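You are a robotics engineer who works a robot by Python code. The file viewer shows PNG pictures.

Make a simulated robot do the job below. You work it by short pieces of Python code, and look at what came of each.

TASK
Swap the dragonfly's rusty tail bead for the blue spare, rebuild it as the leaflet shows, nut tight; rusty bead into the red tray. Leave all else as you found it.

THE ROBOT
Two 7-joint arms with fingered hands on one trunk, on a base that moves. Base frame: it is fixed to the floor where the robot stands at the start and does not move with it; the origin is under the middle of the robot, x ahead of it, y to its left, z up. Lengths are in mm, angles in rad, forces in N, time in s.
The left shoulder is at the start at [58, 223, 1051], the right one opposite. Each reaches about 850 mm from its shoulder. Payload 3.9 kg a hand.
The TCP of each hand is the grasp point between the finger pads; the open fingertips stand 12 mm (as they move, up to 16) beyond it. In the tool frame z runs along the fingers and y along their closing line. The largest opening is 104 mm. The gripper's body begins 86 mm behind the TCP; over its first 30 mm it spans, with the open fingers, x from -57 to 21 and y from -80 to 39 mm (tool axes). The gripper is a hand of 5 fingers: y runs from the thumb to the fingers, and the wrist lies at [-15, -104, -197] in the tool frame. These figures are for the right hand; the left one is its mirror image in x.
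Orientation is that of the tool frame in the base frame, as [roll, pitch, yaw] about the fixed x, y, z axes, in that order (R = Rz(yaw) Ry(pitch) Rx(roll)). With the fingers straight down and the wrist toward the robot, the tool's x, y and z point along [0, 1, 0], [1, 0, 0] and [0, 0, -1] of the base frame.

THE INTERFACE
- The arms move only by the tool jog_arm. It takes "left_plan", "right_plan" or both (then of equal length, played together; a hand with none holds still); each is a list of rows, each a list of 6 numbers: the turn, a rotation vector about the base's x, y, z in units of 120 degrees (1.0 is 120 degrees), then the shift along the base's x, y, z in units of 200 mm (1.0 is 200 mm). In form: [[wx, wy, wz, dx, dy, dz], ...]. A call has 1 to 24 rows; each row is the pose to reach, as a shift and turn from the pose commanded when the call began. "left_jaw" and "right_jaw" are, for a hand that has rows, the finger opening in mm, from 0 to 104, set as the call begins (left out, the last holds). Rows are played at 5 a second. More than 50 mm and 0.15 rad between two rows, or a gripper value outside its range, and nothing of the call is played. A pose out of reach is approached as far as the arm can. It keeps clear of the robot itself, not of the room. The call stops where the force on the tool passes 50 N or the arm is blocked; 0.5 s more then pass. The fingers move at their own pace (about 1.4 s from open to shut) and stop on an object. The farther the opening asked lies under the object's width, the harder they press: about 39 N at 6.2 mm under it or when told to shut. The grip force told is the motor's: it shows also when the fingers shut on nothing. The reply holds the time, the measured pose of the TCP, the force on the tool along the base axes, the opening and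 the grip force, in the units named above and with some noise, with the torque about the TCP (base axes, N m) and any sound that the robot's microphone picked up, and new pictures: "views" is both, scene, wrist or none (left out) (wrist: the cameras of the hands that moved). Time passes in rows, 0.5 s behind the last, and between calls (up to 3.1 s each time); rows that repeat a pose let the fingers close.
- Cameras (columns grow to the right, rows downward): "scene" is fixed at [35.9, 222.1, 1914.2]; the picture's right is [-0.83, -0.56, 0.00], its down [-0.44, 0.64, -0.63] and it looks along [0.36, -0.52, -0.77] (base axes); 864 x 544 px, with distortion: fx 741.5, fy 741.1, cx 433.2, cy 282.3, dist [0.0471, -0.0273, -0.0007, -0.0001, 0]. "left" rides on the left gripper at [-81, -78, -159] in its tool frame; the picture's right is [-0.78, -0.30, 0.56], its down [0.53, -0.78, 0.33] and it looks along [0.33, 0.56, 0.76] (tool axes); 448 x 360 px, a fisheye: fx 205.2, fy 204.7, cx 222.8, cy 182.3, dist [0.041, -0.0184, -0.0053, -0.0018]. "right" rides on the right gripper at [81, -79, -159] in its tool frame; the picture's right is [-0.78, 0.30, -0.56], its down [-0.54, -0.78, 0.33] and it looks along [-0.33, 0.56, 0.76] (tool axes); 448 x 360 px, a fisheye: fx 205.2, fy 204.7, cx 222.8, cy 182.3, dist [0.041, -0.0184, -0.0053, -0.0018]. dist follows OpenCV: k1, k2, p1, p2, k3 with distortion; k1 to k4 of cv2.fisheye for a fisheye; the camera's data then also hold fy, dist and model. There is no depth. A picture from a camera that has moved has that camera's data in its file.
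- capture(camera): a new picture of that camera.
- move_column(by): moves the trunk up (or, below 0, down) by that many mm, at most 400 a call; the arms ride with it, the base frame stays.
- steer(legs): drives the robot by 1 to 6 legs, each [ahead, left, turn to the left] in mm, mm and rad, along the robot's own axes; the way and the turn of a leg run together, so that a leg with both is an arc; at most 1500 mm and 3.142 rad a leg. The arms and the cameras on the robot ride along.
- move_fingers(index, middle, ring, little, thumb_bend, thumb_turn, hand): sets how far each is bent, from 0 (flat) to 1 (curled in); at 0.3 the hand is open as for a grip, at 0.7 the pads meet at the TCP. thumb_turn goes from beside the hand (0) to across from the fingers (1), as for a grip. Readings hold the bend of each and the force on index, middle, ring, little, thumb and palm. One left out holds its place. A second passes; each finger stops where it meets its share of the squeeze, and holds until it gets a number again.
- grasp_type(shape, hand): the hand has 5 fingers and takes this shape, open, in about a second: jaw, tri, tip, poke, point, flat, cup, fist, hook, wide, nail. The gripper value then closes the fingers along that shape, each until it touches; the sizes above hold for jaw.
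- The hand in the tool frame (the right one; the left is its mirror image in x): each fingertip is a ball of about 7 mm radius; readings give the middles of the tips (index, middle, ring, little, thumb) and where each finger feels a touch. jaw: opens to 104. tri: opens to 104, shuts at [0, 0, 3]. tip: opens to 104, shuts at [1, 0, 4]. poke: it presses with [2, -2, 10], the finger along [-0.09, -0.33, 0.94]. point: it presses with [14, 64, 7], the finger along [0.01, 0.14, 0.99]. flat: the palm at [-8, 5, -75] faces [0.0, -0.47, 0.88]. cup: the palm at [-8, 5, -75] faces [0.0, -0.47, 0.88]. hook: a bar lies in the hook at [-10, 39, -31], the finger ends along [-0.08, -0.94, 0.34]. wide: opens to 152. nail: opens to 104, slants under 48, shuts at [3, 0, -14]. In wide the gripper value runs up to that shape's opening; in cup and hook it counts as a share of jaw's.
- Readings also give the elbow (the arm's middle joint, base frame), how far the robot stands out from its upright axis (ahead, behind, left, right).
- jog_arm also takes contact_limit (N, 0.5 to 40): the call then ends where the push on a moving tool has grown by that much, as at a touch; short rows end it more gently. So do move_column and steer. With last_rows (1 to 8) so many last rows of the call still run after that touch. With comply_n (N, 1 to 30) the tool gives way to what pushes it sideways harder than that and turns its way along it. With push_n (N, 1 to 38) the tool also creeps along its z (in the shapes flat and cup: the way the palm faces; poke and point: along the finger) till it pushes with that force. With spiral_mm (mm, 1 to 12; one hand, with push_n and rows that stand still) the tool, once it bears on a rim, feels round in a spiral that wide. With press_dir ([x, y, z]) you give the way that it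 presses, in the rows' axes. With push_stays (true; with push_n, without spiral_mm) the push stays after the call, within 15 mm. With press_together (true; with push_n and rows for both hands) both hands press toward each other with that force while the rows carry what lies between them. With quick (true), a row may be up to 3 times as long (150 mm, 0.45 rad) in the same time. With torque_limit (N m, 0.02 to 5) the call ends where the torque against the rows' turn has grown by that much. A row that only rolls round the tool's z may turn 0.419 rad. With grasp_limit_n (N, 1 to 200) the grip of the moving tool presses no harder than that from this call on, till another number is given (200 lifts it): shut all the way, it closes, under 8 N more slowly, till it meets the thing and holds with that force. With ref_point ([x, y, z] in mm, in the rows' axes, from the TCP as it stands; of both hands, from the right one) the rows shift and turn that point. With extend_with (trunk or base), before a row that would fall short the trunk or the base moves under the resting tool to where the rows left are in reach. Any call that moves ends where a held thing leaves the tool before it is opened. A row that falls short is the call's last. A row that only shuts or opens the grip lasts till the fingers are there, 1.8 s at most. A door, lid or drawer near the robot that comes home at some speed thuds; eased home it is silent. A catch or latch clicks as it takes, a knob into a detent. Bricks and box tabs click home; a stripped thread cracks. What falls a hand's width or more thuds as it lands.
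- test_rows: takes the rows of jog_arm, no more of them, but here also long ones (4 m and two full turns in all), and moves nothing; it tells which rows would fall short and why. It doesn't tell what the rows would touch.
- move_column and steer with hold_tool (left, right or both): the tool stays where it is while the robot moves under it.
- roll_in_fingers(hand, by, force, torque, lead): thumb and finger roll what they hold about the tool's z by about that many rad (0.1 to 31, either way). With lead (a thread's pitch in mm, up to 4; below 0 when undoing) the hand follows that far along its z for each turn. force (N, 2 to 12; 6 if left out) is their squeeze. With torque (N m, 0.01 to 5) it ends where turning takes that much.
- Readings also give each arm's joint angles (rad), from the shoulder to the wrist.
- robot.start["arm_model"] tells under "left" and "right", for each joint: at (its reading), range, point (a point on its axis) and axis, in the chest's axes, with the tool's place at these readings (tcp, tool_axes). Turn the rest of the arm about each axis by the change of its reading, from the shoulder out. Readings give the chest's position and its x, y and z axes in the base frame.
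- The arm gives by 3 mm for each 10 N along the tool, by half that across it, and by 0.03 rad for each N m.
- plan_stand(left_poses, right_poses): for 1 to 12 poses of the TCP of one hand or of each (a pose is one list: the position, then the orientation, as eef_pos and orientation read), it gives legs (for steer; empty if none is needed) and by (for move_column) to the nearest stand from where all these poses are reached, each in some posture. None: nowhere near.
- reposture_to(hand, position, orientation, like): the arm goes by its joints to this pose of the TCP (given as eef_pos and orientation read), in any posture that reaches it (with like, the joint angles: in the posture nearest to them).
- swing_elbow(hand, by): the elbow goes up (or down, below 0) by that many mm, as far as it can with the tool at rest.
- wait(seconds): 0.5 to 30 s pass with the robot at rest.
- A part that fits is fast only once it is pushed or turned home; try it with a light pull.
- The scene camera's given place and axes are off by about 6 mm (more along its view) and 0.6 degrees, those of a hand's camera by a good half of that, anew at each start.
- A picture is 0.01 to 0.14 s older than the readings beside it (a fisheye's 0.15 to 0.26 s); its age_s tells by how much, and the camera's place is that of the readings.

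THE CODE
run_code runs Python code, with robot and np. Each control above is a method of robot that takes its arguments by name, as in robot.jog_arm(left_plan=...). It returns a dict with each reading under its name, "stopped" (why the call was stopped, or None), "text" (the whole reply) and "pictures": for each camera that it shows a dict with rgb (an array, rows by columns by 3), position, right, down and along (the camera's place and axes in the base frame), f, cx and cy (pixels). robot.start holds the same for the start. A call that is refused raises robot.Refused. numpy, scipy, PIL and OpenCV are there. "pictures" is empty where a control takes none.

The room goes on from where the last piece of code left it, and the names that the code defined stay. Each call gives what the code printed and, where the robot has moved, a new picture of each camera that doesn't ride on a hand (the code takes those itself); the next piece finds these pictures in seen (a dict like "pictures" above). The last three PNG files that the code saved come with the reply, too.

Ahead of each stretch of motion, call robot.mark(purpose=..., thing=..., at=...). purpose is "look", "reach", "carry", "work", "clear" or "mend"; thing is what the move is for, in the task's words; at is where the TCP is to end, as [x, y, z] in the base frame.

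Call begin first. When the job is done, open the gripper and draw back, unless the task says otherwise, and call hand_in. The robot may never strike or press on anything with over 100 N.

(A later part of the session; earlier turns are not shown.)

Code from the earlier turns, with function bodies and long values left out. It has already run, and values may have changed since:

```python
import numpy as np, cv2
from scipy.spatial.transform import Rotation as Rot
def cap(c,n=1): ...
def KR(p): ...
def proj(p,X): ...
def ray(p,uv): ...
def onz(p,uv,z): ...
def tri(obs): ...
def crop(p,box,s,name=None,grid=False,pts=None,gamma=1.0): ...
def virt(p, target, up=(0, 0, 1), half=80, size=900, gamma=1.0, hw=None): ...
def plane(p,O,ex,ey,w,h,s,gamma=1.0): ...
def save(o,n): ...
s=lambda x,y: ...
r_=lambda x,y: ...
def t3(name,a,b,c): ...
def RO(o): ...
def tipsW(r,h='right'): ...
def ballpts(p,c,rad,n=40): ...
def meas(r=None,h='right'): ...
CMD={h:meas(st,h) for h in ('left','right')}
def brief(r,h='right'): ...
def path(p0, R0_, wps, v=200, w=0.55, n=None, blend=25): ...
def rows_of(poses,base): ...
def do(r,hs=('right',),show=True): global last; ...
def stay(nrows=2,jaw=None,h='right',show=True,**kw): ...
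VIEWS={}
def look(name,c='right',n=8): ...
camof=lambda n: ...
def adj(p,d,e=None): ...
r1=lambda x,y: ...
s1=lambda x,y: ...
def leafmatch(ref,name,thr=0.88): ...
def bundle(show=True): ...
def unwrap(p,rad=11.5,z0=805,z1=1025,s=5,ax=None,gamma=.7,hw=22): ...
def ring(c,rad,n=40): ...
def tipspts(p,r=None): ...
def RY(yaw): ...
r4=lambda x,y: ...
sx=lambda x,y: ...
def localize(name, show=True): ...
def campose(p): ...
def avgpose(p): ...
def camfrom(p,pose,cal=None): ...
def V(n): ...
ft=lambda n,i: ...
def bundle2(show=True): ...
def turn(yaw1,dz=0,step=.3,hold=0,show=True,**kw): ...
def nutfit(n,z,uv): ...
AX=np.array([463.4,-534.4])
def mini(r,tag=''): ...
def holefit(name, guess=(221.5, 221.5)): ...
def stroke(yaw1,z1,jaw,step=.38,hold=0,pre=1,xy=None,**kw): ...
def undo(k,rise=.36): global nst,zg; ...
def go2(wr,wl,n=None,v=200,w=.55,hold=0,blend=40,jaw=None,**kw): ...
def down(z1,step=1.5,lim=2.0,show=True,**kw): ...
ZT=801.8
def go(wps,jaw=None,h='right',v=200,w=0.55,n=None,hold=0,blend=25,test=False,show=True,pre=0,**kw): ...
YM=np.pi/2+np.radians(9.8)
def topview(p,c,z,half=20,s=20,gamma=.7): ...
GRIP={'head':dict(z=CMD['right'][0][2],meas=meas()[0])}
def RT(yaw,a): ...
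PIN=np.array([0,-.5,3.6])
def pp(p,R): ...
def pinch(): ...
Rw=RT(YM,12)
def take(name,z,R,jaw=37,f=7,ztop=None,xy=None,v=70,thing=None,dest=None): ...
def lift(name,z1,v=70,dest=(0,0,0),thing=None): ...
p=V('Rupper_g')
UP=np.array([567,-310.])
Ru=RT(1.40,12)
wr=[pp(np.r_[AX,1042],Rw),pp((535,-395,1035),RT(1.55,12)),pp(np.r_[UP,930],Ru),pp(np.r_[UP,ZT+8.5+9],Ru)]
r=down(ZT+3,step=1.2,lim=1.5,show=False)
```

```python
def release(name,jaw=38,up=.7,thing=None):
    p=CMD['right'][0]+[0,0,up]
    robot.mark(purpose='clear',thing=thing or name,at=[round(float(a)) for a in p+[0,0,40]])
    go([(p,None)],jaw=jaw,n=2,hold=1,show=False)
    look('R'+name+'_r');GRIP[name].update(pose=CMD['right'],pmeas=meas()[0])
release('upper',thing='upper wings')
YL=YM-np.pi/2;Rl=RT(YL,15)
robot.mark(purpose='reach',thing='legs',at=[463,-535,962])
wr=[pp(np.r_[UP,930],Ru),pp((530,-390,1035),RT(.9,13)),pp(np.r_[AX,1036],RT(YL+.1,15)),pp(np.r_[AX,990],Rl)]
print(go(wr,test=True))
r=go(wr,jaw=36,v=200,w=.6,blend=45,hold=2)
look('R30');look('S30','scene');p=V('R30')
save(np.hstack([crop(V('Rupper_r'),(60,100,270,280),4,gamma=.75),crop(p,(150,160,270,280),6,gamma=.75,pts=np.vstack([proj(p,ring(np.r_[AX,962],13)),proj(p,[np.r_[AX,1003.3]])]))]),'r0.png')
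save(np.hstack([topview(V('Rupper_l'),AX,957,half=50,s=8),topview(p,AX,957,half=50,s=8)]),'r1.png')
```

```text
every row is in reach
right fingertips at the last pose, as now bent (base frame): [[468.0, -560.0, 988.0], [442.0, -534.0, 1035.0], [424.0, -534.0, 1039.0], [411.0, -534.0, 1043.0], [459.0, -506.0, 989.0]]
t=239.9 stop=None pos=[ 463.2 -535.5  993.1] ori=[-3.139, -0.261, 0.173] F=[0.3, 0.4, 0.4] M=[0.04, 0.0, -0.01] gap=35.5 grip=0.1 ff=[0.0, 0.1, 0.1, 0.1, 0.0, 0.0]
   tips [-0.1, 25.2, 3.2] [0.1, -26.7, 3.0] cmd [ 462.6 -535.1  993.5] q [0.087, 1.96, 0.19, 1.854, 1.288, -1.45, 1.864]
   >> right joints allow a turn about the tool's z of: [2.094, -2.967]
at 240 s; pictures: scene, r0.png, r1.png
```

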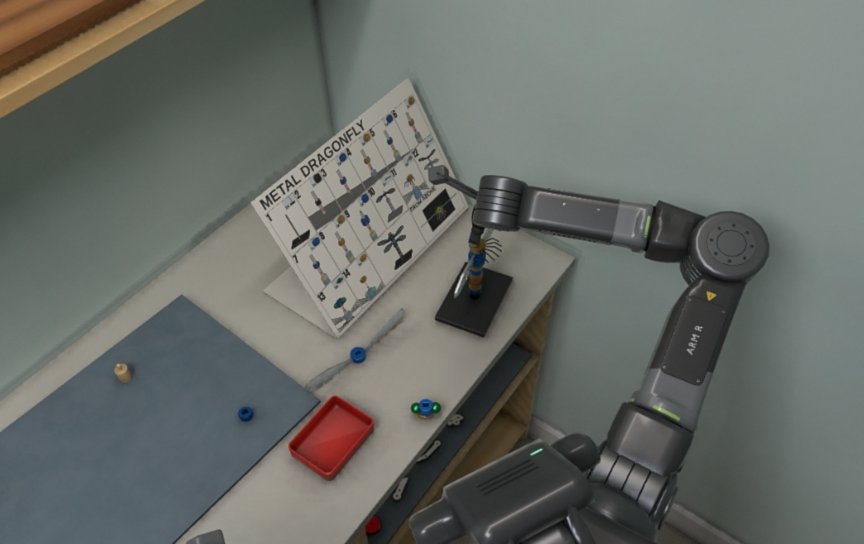

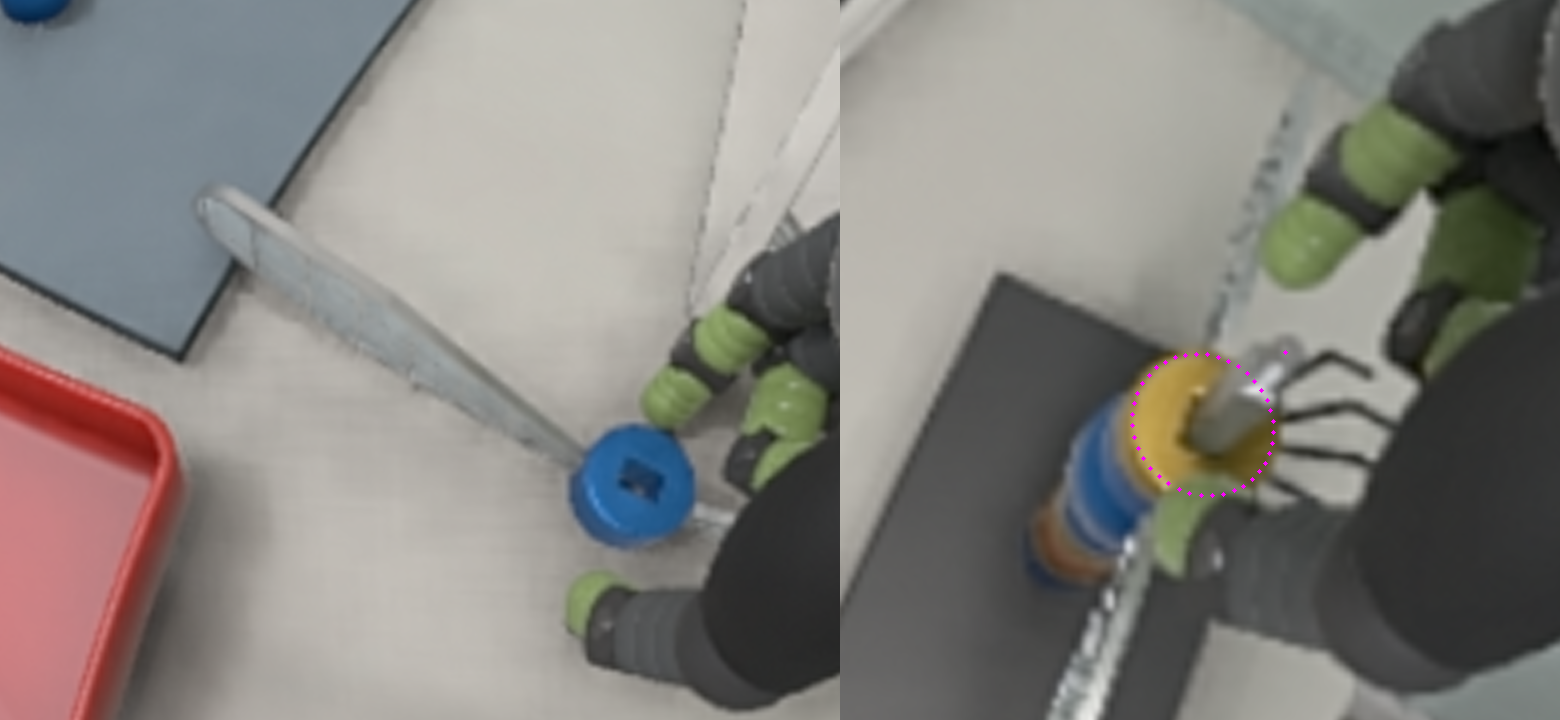

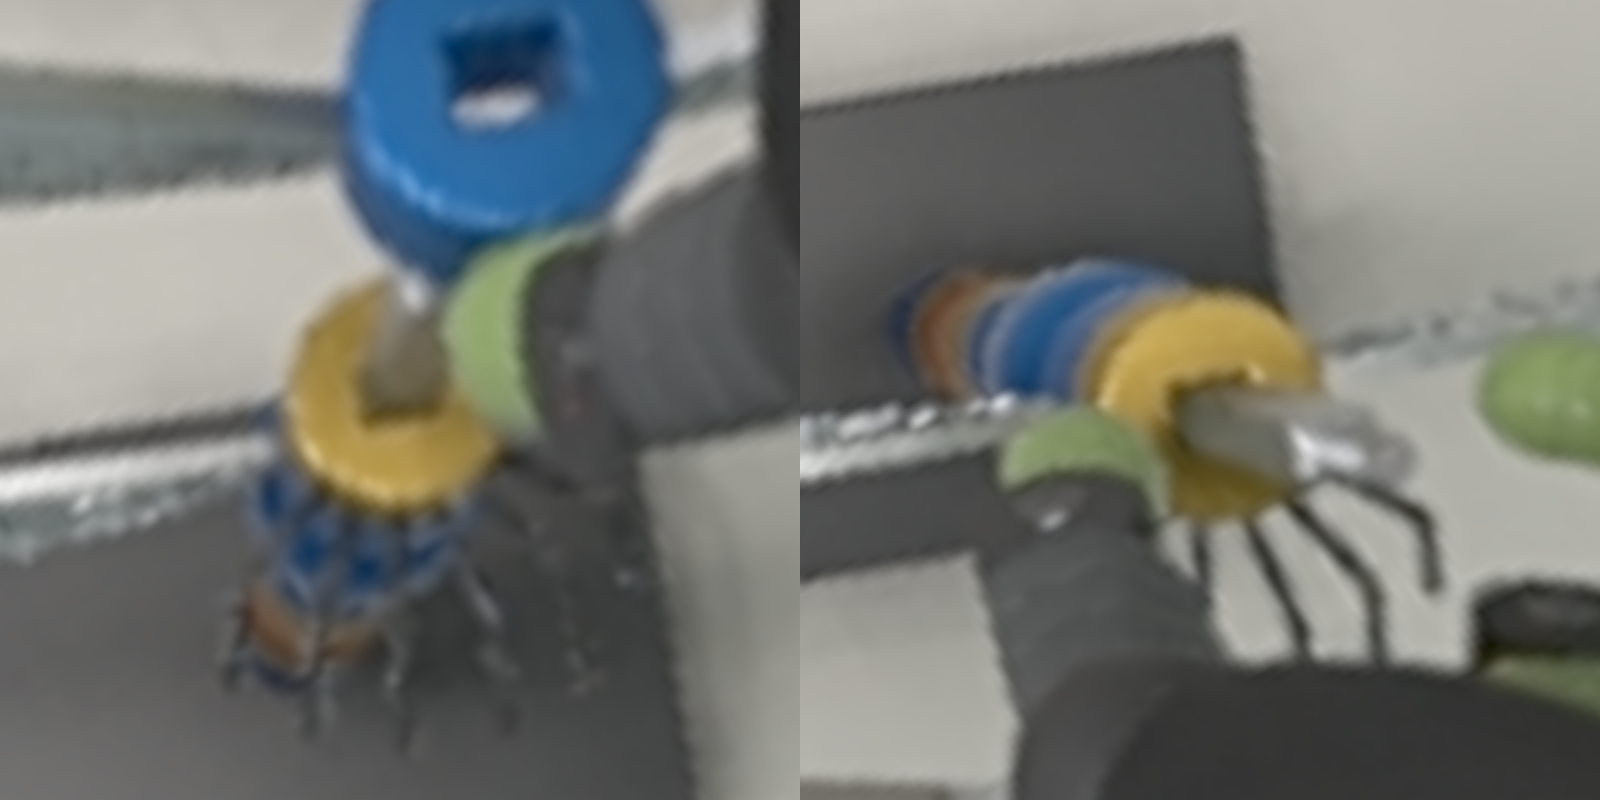

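```python
LP=np.array([405,-115.])
take('legs',958.3,Rl,jaw=34,v=60)
lift('legs',1027,dest=(405,-115,814))
look('S31','scene')
save(np.hstack([crop(V(n),(150,160,270,280),6,gamma=.75) for n in ('Rlegs_g','Rlegs_l')]),'r0.png')
for yw in (.6,1.0,1.4):
    Rg=RT(yw,15)
    wr=[pp(np.r_[AX,1038],Rl),pp((440,-330,1020),RT(yw*.6,15)),pp(np.r_[LP,920],Rg),pp(np.r_[LP,ZT+8],Rg)]
    print(yw,go(wr,test=True).split('\n')[0])
u=np.array([-np.sin(np.radians(9.8)),np.cos(np.radians(9.8)),0]);O_=np.r_[AX,970]+u*110
a=[plane(V(n),O_,-u,(0,0,-1),220,70,6,gamma=.8).copy() for n in ('Rupper_g','R20','Rb11')]
for o in a:
    for z in range(910,970,10):
        y=(970-z)*6;cv2.line(o,(0,y),(1320,y),(255,255,0),1);cv2.putText(o,str(z),(2,y-2),0,.45,(255,0,255),1)
save(np.vstack(a),'w.png')
```

```text
grip t=242.4 stop=None pos=[462.0, -535.0, 961.5] yaw=0.175 meanF=[-0.12, 0.37, 0.92] M=[0.03, 0.03, 0.01] gap=24.4 ff=5.8,6.8 tips=[-0.9, 17.9, 4.0],[0.3, -20.4, 3.0] cmdz=961.8
[[-1.3, 14.1, 3.6], None, None, None, [0.3, -15.2, 3.0]]
lifted t=244.4 stop=None pos=[463.3, -535.4, 1030.0] yaw=0.175 meanF=[0.09, -0.67, -0.57] M=[0.03, 0.0, 0.04] gap=22.0 ff=6.1,6.2 tips=[-0.9, 17.9, 4.0],[0.3, -20.4, 3.0] cmdz=1030.5
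0.6 right hand would fall short: row 12, 13, 14, 15, 16 (row 12: joint 2, 6 at its end (1 is at the shoulder); short by 11.0 mm and 0.0 rad; another posture of the arm reaches the last pose; with extend_with the robot looks for a place from which the rows are in reach)
1.0 every row is in reach
1.4 every row is in reach
at 244 s; pictures: scene, r0.png, w.png
```

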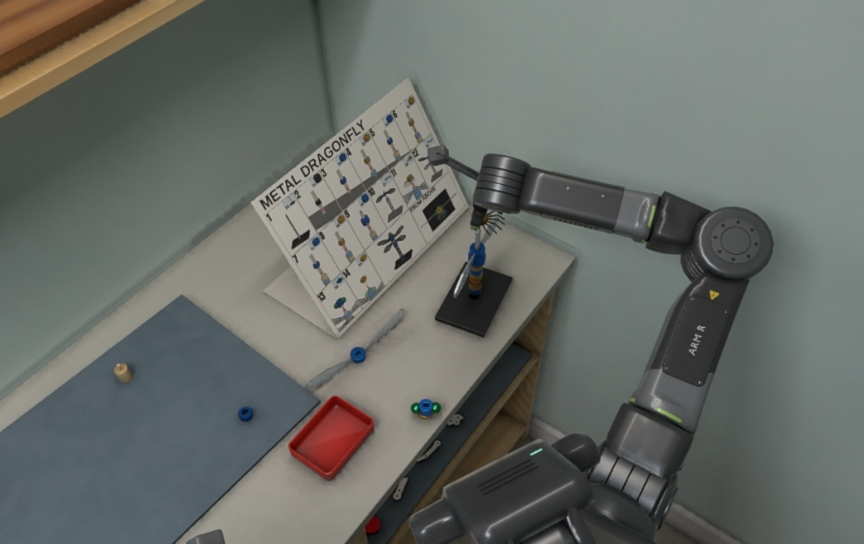

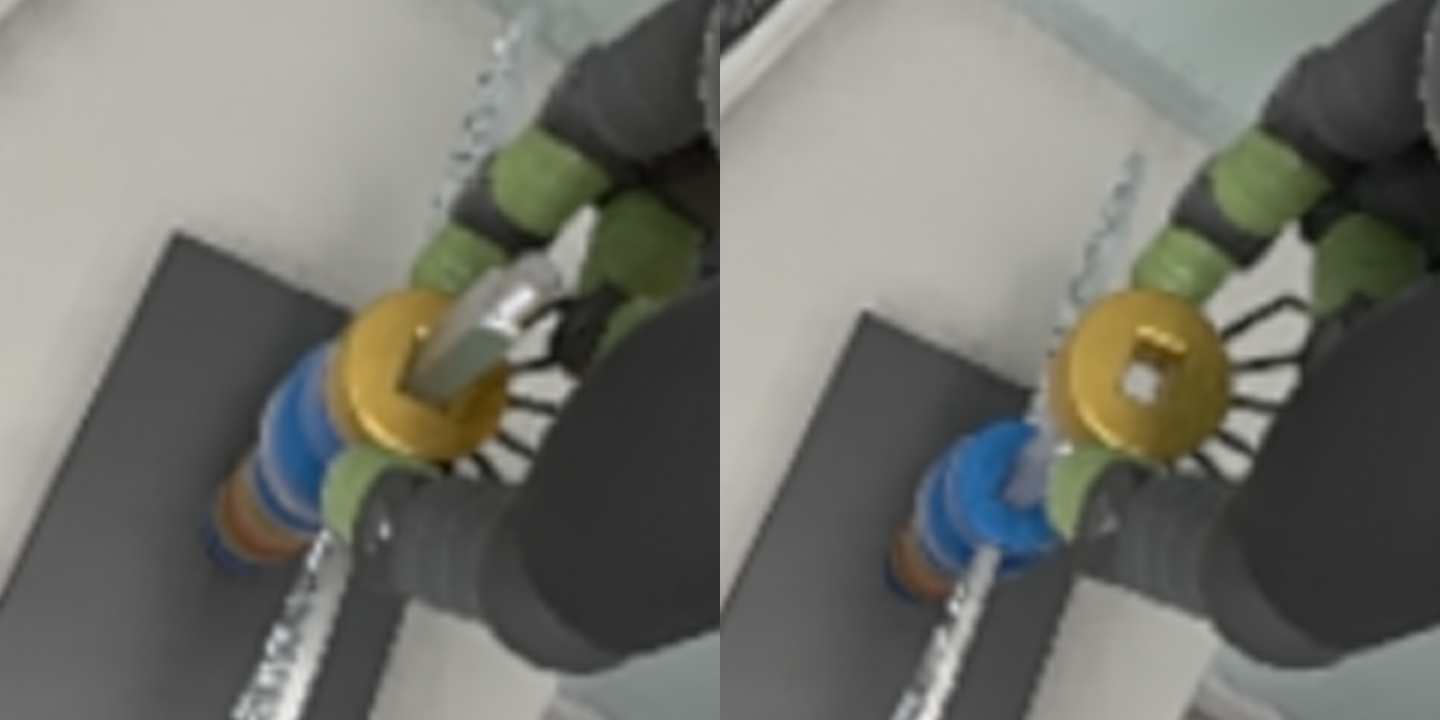

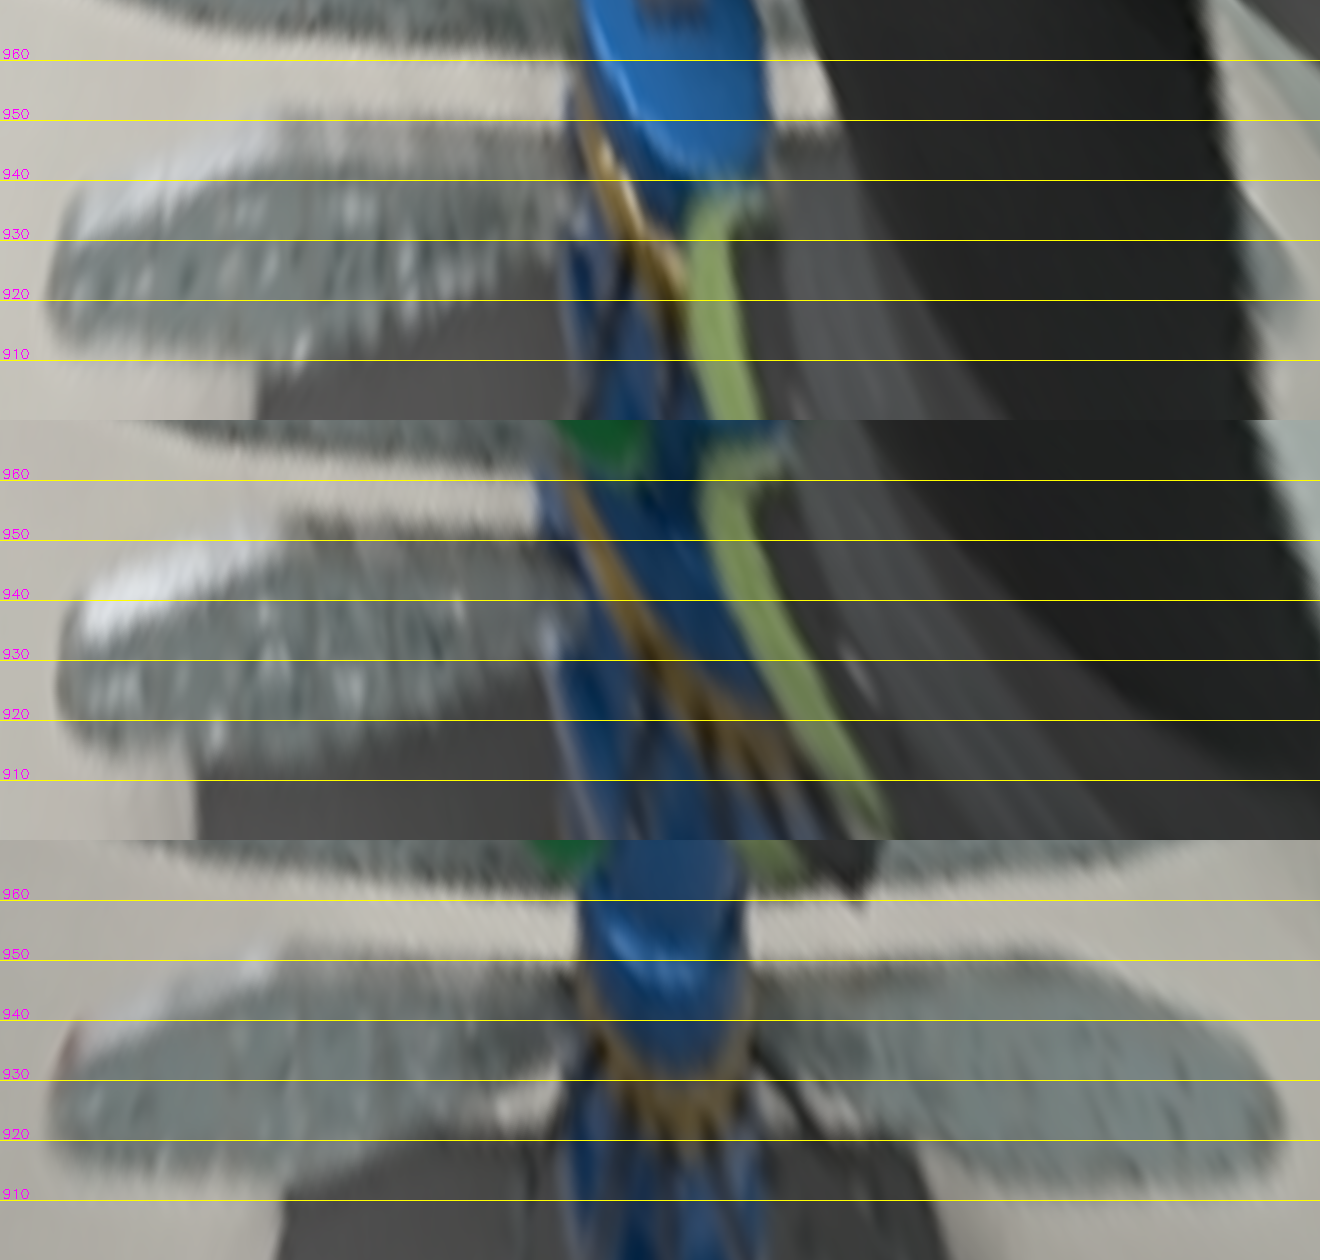

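```python
p=V('S31');TR=np.array([onz(p,q,826) for q in [(288.5,446),(329,477.5),(375.5,423),(335,395.5)]]);print(TR.round())
Rg=RT(1.15,15);LP=np.array([405,-115.])
wr=[pp(np.r_[AX,1038],Rl),pp((440,-330,1020),RT(.7,15)),pp(np.r_[LP,920],Rg),pp(np.r_[LP,ZT+16],Rg)]
r=go(wr,v=200,w=.55,blend=50,show=False);mini(r)
r=down(ZT+5,step=1.2,lim=1.5,show=False);mini(r);print(r.get('right_touch'),pinch())
look('R32');GRIP['legs']['zdown']=pinch()[2]
crop(V('R32'),(140,140,290,290),6,'r0.png',gamma=.75)
```

```text
[[ 544.  -99.  826.]
 [ 456.  -94.  826.]
 [ 452. -210.  826.]
 [ 541. -214.  826.]]
 t=248.0 stop=None pos=[403.9, -115.8, 819.7] yaw=1.154 meanF=None M=[0.01, 0.0, 0.0] gap=22.0 ff=5.8,6.0 tips=[-0.9, 17.9, 4.0],[0.3, -20.4, 3.0] cmdz=821.3
 t=250.3 stop=stopped in row 9 (right hand): the force on the tool changed by as much as was asked; the commanded pose now lies on the row's line, as far along as the tool got pos=[406.1, -115.3, 812.7] yaw=1.153 meanF=None M=[0.0, -0.03, 0.0] gap=22.0 ff=6.0,6.3 tips=[-0.9, 17.9, 4.0],[0.4, -18.7, 2.9] cmdz=812.7
   >> stopped in row 9 (right hand): the force on the tool changed by as much as was asked; the commanded pose now lies on the row's line, as far along as the tool got
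[[-0.6, 14.0, 4.1], None, None, None, [-0.6, -14.6, 2.2]] [ 405.         -115.          809.22266703]
at 250 s; pictures: scene, r0.png
```

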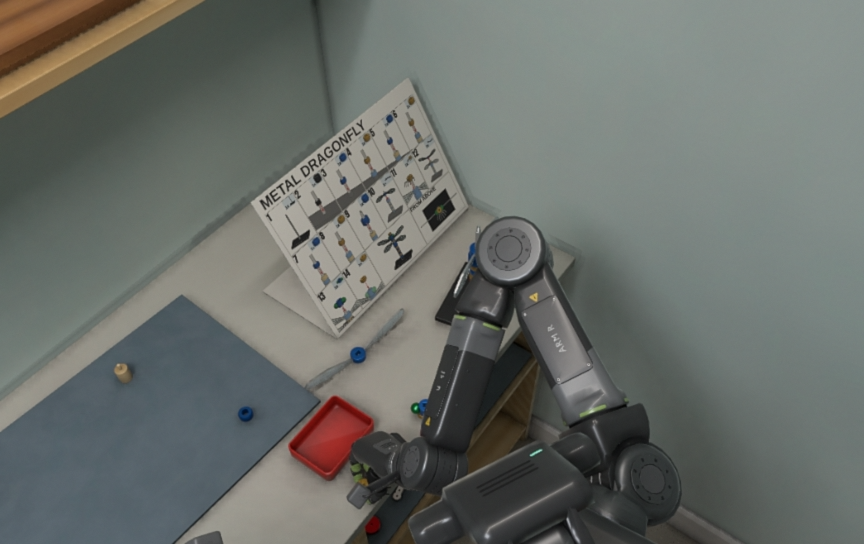

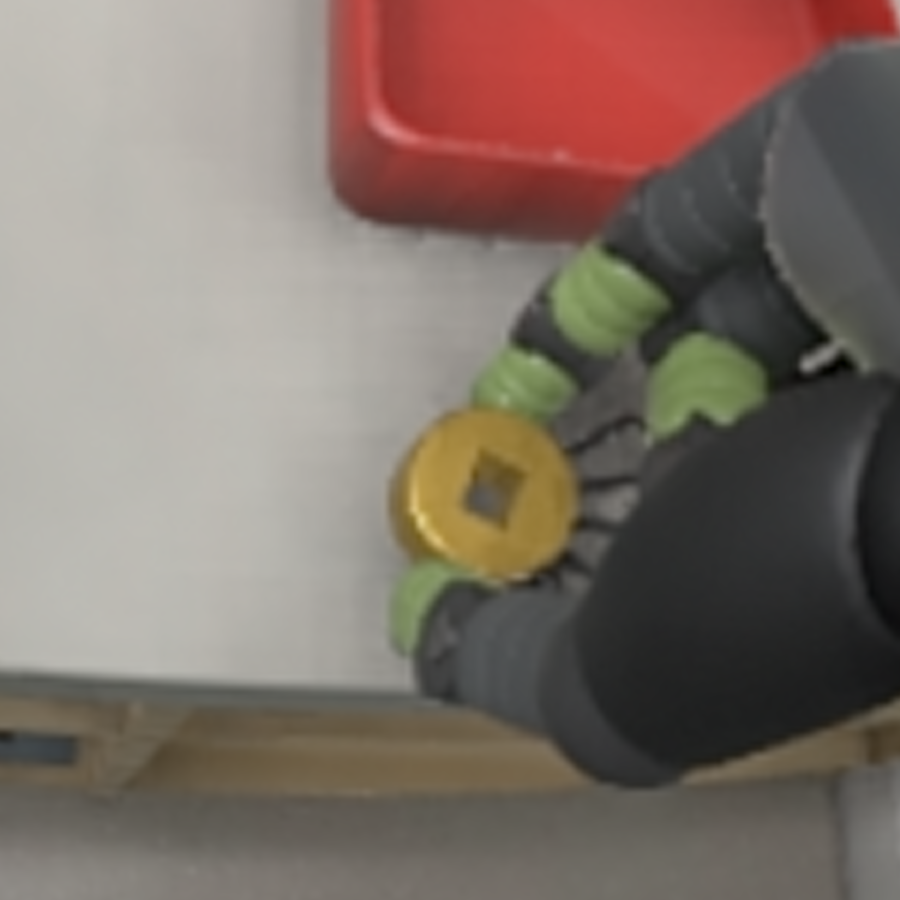

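```python
release('legs',jaw=36)
Rw2=RT(YM,20)
robot.mark(purpose='reach',thing='lower wings',at=[463,-535,947])
wr=[pp(np.r_[LP,915],Rg),pp((440,-340,1030),RT(1.5,18)),pp(np.r_[AX,1036],Rw2),pp(np.r_[AX,972],Rw2)]
print(go(wr,test=True))
r=go(wr,jaw=38,v=200,w=.6,blend=40,hold=2)
look('R33');look('S33','scene');p=V('R33')
save(np.hstack([crop(V('Rlegs_r'),(150,160,270,280),6,gamma=.75),crop(p,(150,160,270,280),6,gamma=.75,pts=np.vstack([proj(p,ring(np.r_[AX,950],14)),proj(p,[np.r_[AX,1003.3]])]))]),'r0.png')
save(np.hstack([unwrap(V(n),s=6,rad=14,z0=880,z1=980) for n in ('S31','Rlegs_l','R30','R14')]),'s.png')
```

```text
every row is in reach
right fingertips at the last pose, as now bent (base frame): [[489.0, -530.0, 971.0], [464.0, -560.0, 1017.0], [465.0, -578.0, 1019.0], [466.0, -591.0, 1021.0], [438.0, -539.0, 972.0]]
t=256.8 stop=None pos=[ 464.8 -536.8  975.3] ori=[3.14, -0.348, 1.737] F=[-0.5, 0.3, -0.2] M=[-0.03, 0.02, -0.02] gap=36.9 grip=0.1 ff=[0.1, 0.0, 0.0, 0.0, 0.0, 0.0]
   tips [-0.2, 25.9, 4.3] [-1.2, -26.8, 2.5] cmd [ 464.1 -535.5  975.4] q [-0.433, 1.662, 0.85, 1.286, 2.093, -1.323, -0.271]
   >> right joints allow a turn about the tool's z of: [2.793, -1.047]
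at 257 s; pictures: scene, r0.png, s.png
```

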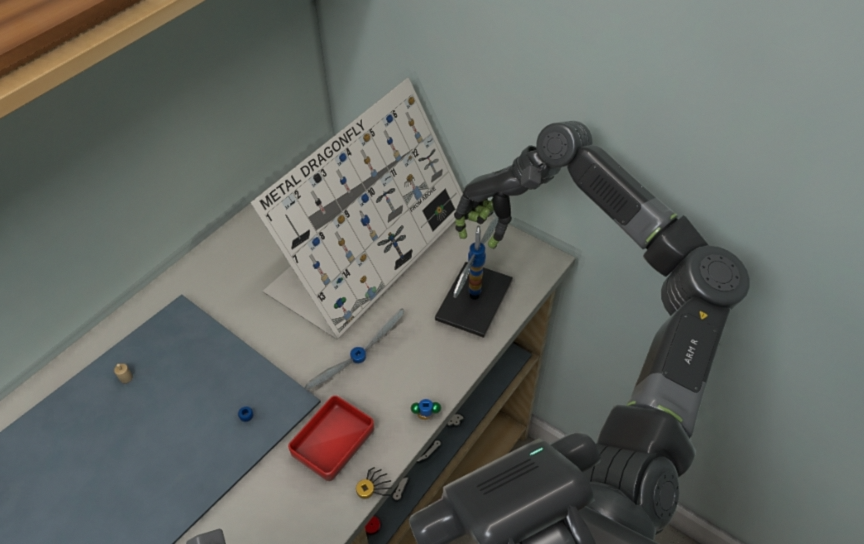

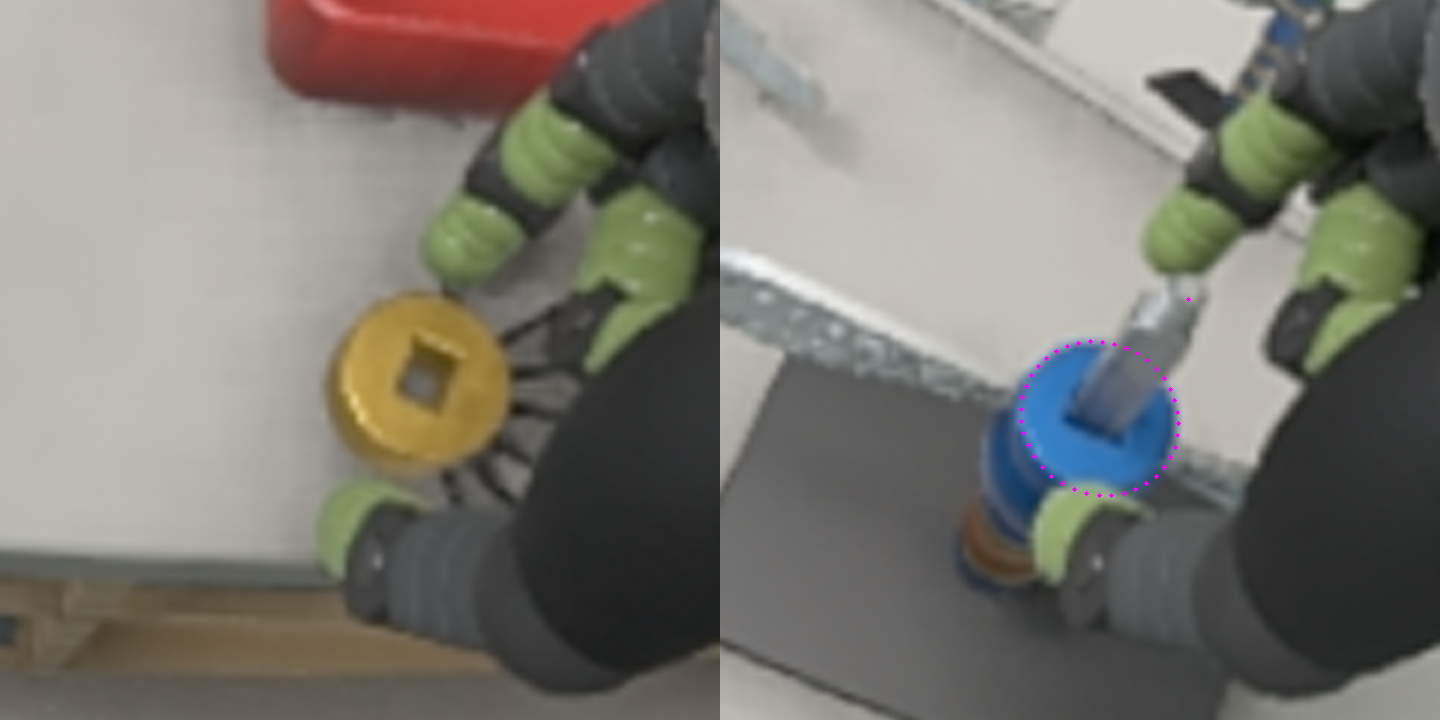

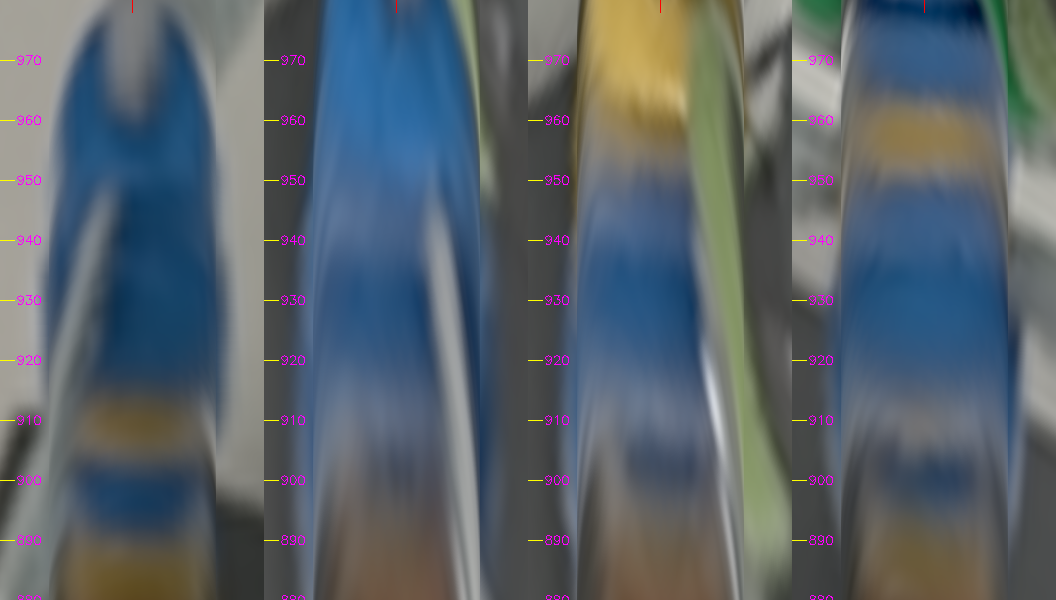

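```python
take('lower',944.5,Rw2,jaw=37,v=60)
lift('lower',1030,dest=(404,-280,843),thing='lower wings',v=80)
save(np.hstack([crop(V(n),(60,100,270,280),4,gamma=.75) for n in ('Rlower_g','Rlower_l')]),'r0.png')
hs=(390+284/8,380+197/8)
print(onz(V('R24'),(150+530/7,170+382/7),832),onz(V('S25'),hs,832),tri([(V('R24'),(150+530/7,170+382/7)),(V('S25'),hs)]))
look('S34','scene');crop(V('S34'),(430,150,530,330),6,'s.png',gamma=.75)
```

```text
grip t=259.7 stop=None pos=[464.6, -535.4, 947.9] yaw=1.737 meanF=[0.43, 0.25, -0.03] M=[0.0, -0.04, -0.04] gap=19.3 ff=6.6,5.3 tips=[0.7, 16.1, 3.8],[0.0, -19.3, 2.7] cmdz=947.9
[[-0.4, 13.0, 4.1], None, None, None, [-0.6, -14.6, 3.8]]
lifted t=261.7 stop=None pos=[464.8, -535.7, 1032.6] yaw=1.742 meanF=[-0.24, 0.05, -0.3] M=[-0.01, 0.02, -0.03] gap=21.3 ff=2.7,2.9 tips=[-0.4, 16.9, 3.8],[-0.3, -20.2, 3.3] cmdz=1033.4
[ 400.0305654  -279.40810147  832.        ] [ 401.27736114 -281.11581596  832.        ] (array([ 400.46820043, -279.77109387,  832.92012528]), [array([ 0.6, -0.8]), array([-0.1,  0.5])])
at 262 s; pictures: scene, r0.png, s.png
```

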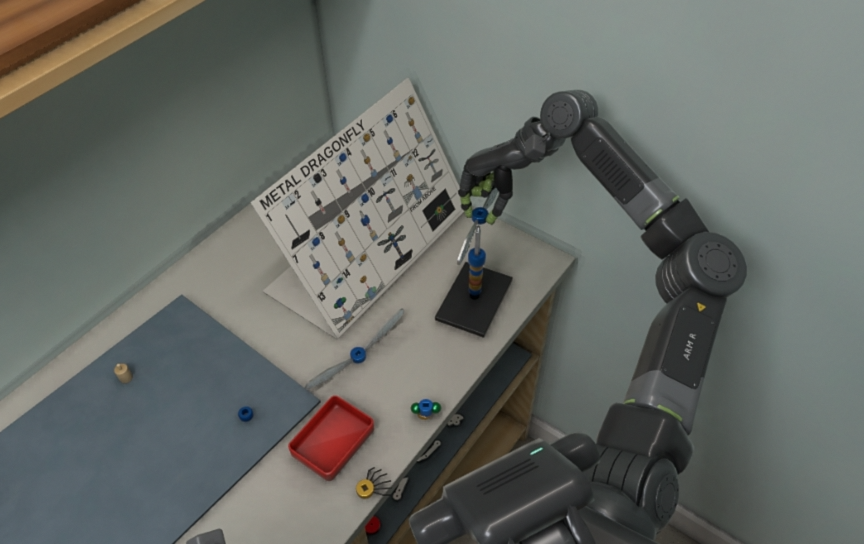

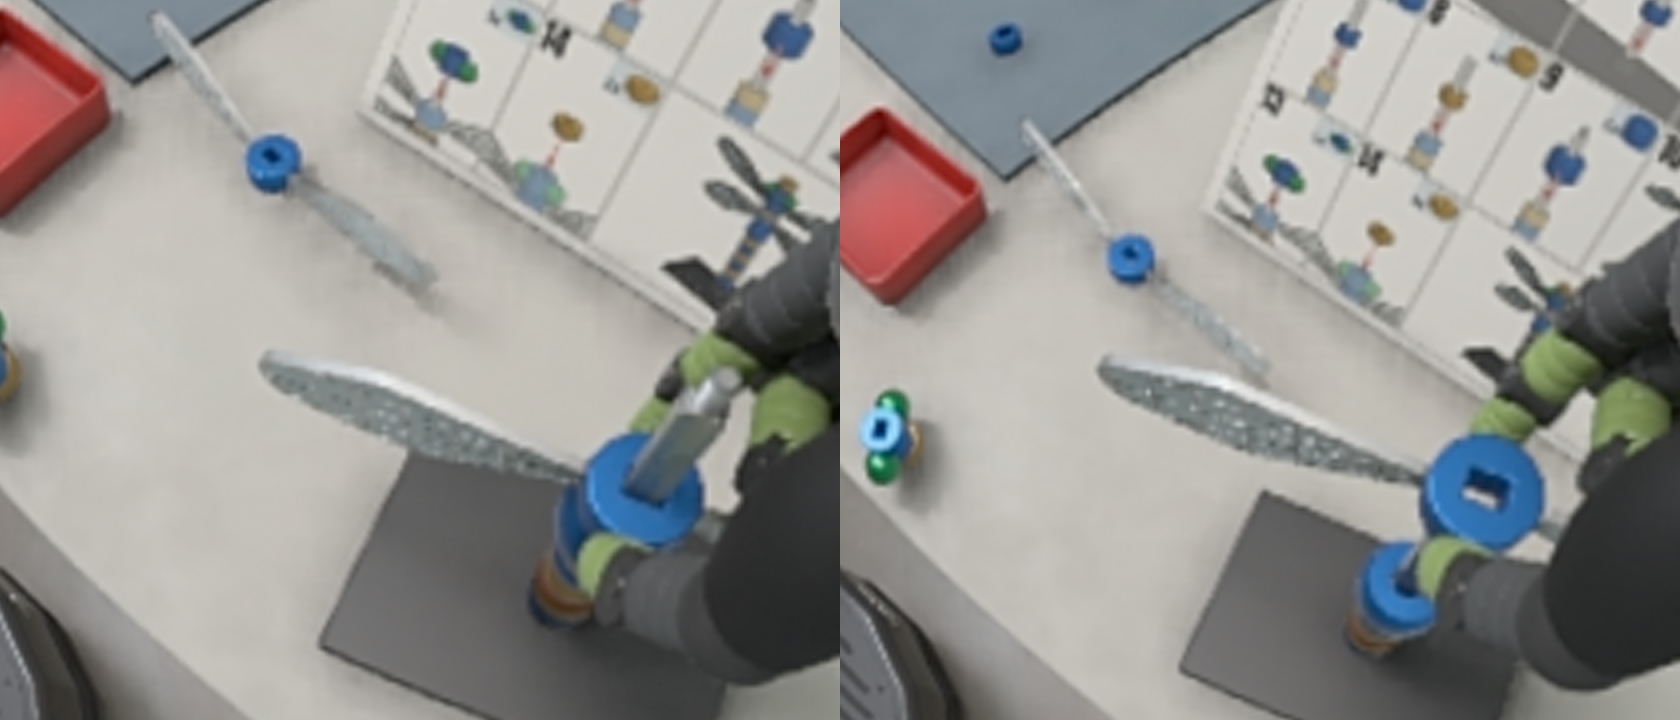

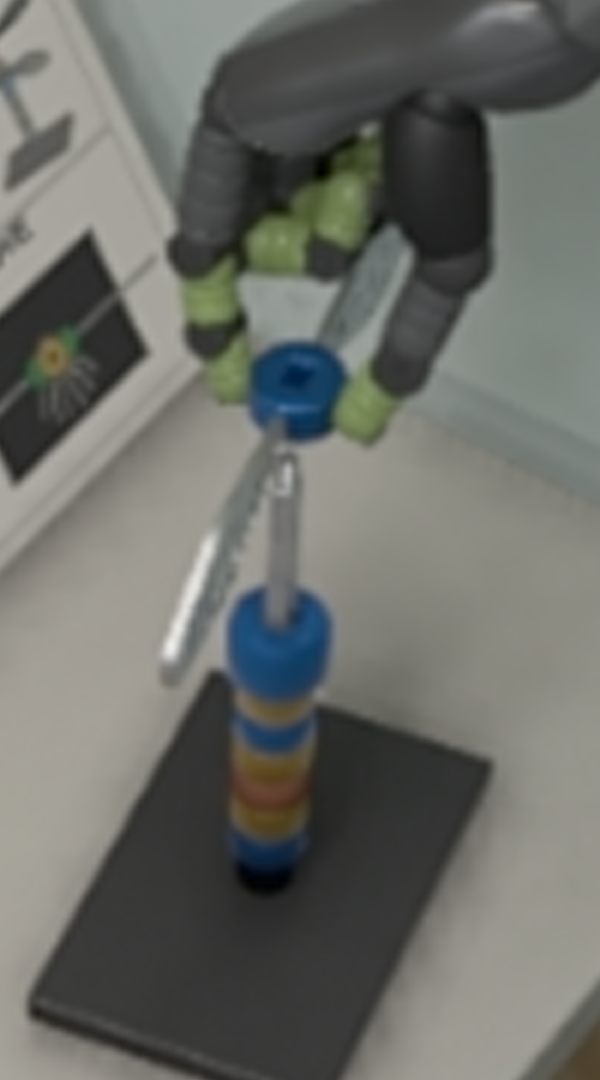

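```python
HEAD=np.array([400.5,-280.0,832.5])
def inhand(name,uv,dz):
    # offset (base frame, with the hand as it stood) of a point dz over the pinch, seen at uv
    pos,R=avgpose(VIEWS[name]);c=pos+R@PIN
    return onz(V(name),uv,c[2]+dz)-c
o=inhand('Rlower_l',(221.75,221.75),5.5);print(o)
Rh=RT(1.6,20);o2=Rot.from_rotvec([0,0,1.6-YM]).apply(o)
WP=HEAD[:2]-o2[:2]
wr=[pp(np.r_[AX,1050],Rw2),pp((425,-400,1050),RT(1.68,20)),pp(np.r_[WP[0],WP[1]-8,950],Rh),pp(np.r_[WP,900],Rh),pp(np.r_[WP,862],Rh)]
print(go(wr,test=True))
r=go(wr,jaw=0,v=160,w=.4,blend=35,hold=2,show=False);mini(r)
look('R35');look('S35','scene');p=V('R35')
crop(p,(160,170,260,270),9,'r0.png',gamma=.75,pts=np.vstack([proj(p,ring(HEAD,10.5)),proj(p,[HEAD+[13.2,9,-10.8]])]))
crop(V('S35'),(380,340,480,460),7,'s.png',gamma=.75)
```

```text
[-0.42778806 -1.35919968  5.5       ]
every row is in reach
right fingertips at the last pose, as now bent (base frame): [[418.0, -278.0, 861.0], [398.0, -307.0, 914.0], [397.0, -324.0, 915.0], [397.0, -337.0, 917.0], [382.0, -279.0, 862.0]]
 t=265.8 stop=None pos=[401.2, -279.2, 865.8] yaw=1.604 meanF=[0.04, 0.0, -0.45] M=[-0.01, -0.04, 0.01] gap=21.0 ff=3.1,3.1 tips=[-0.4, 16.9, 3.8],[1.0, -20.3, 2.5] cmdz=865.4
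at 266 s; pictures: scene, r0.png, s.png
```

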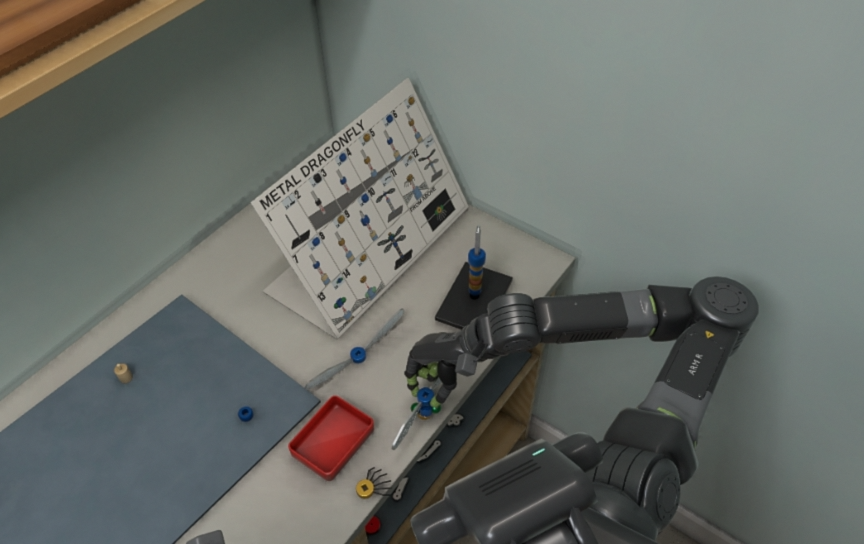

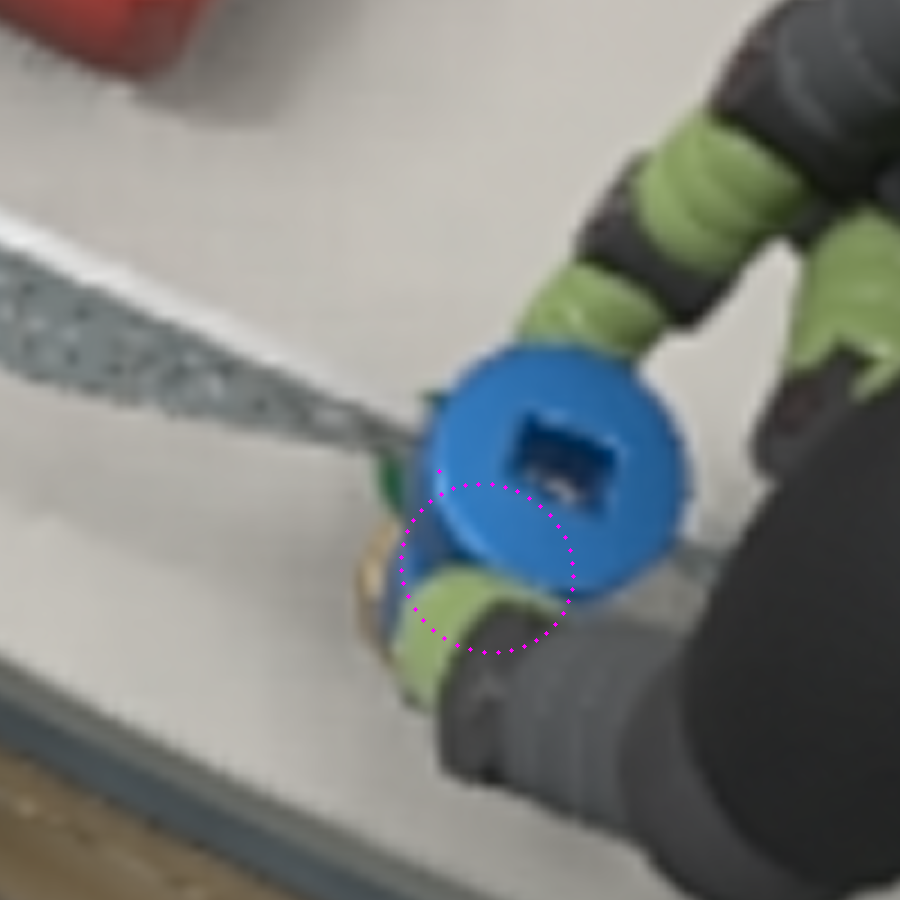

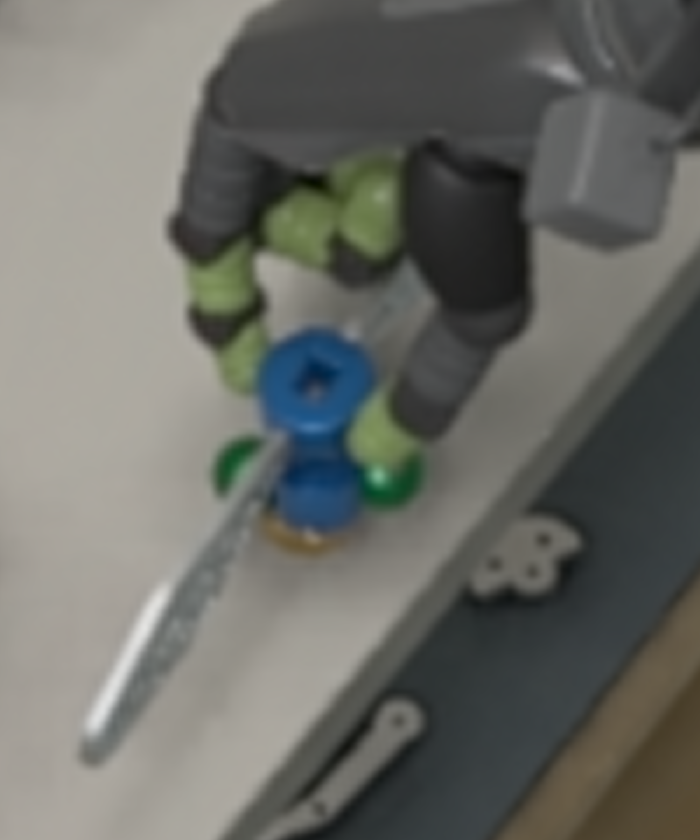

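```python
go([pp(np.r_[WP,846],Rh)],v=50,show=False)
r=down(836,step=1.0,lim=1.5,show=False);mini(r);print(r.get('right_touch'),pinch())
GRIP['lower']['zdown']=pinch()[2]
look('R36');look('S36','scene')
crop(V('R36'),(90,130,270,280),5,'r0.png',gamma=.75)
crop(V('S36'),(380,340,480,460),7,'s.png',gamma=.75)
```

```text
t=269.3 stop=stopped in row 9 (right hand): the force on the tool changed by as much as was asked; the commanded pose now lies on the row's line, as far along as the tool got pos=[403.6, -277.9, 842.5] yaw=1.604 meanF=None M=[-0.02, 0.0, -0.01] gap=21.1 ff=3.2,3.2 tips=[-0.4, 16.9, 3.8],[1.0, -20.3, 2.5] cmdz=842.5
   >> stopped in row 9 (right hand): the force on the tool changed by as much as was asked; the commanded pose now lies on the row's line, as far along as the tool got
[[0.5, 12.8, 3.5], None, None, None, [-0.9, -14.3, 2.3]] [ 401.11563331 -278.71492334  839.11710657]
at 269 s; pictures: scene, r0.png, s.png
```

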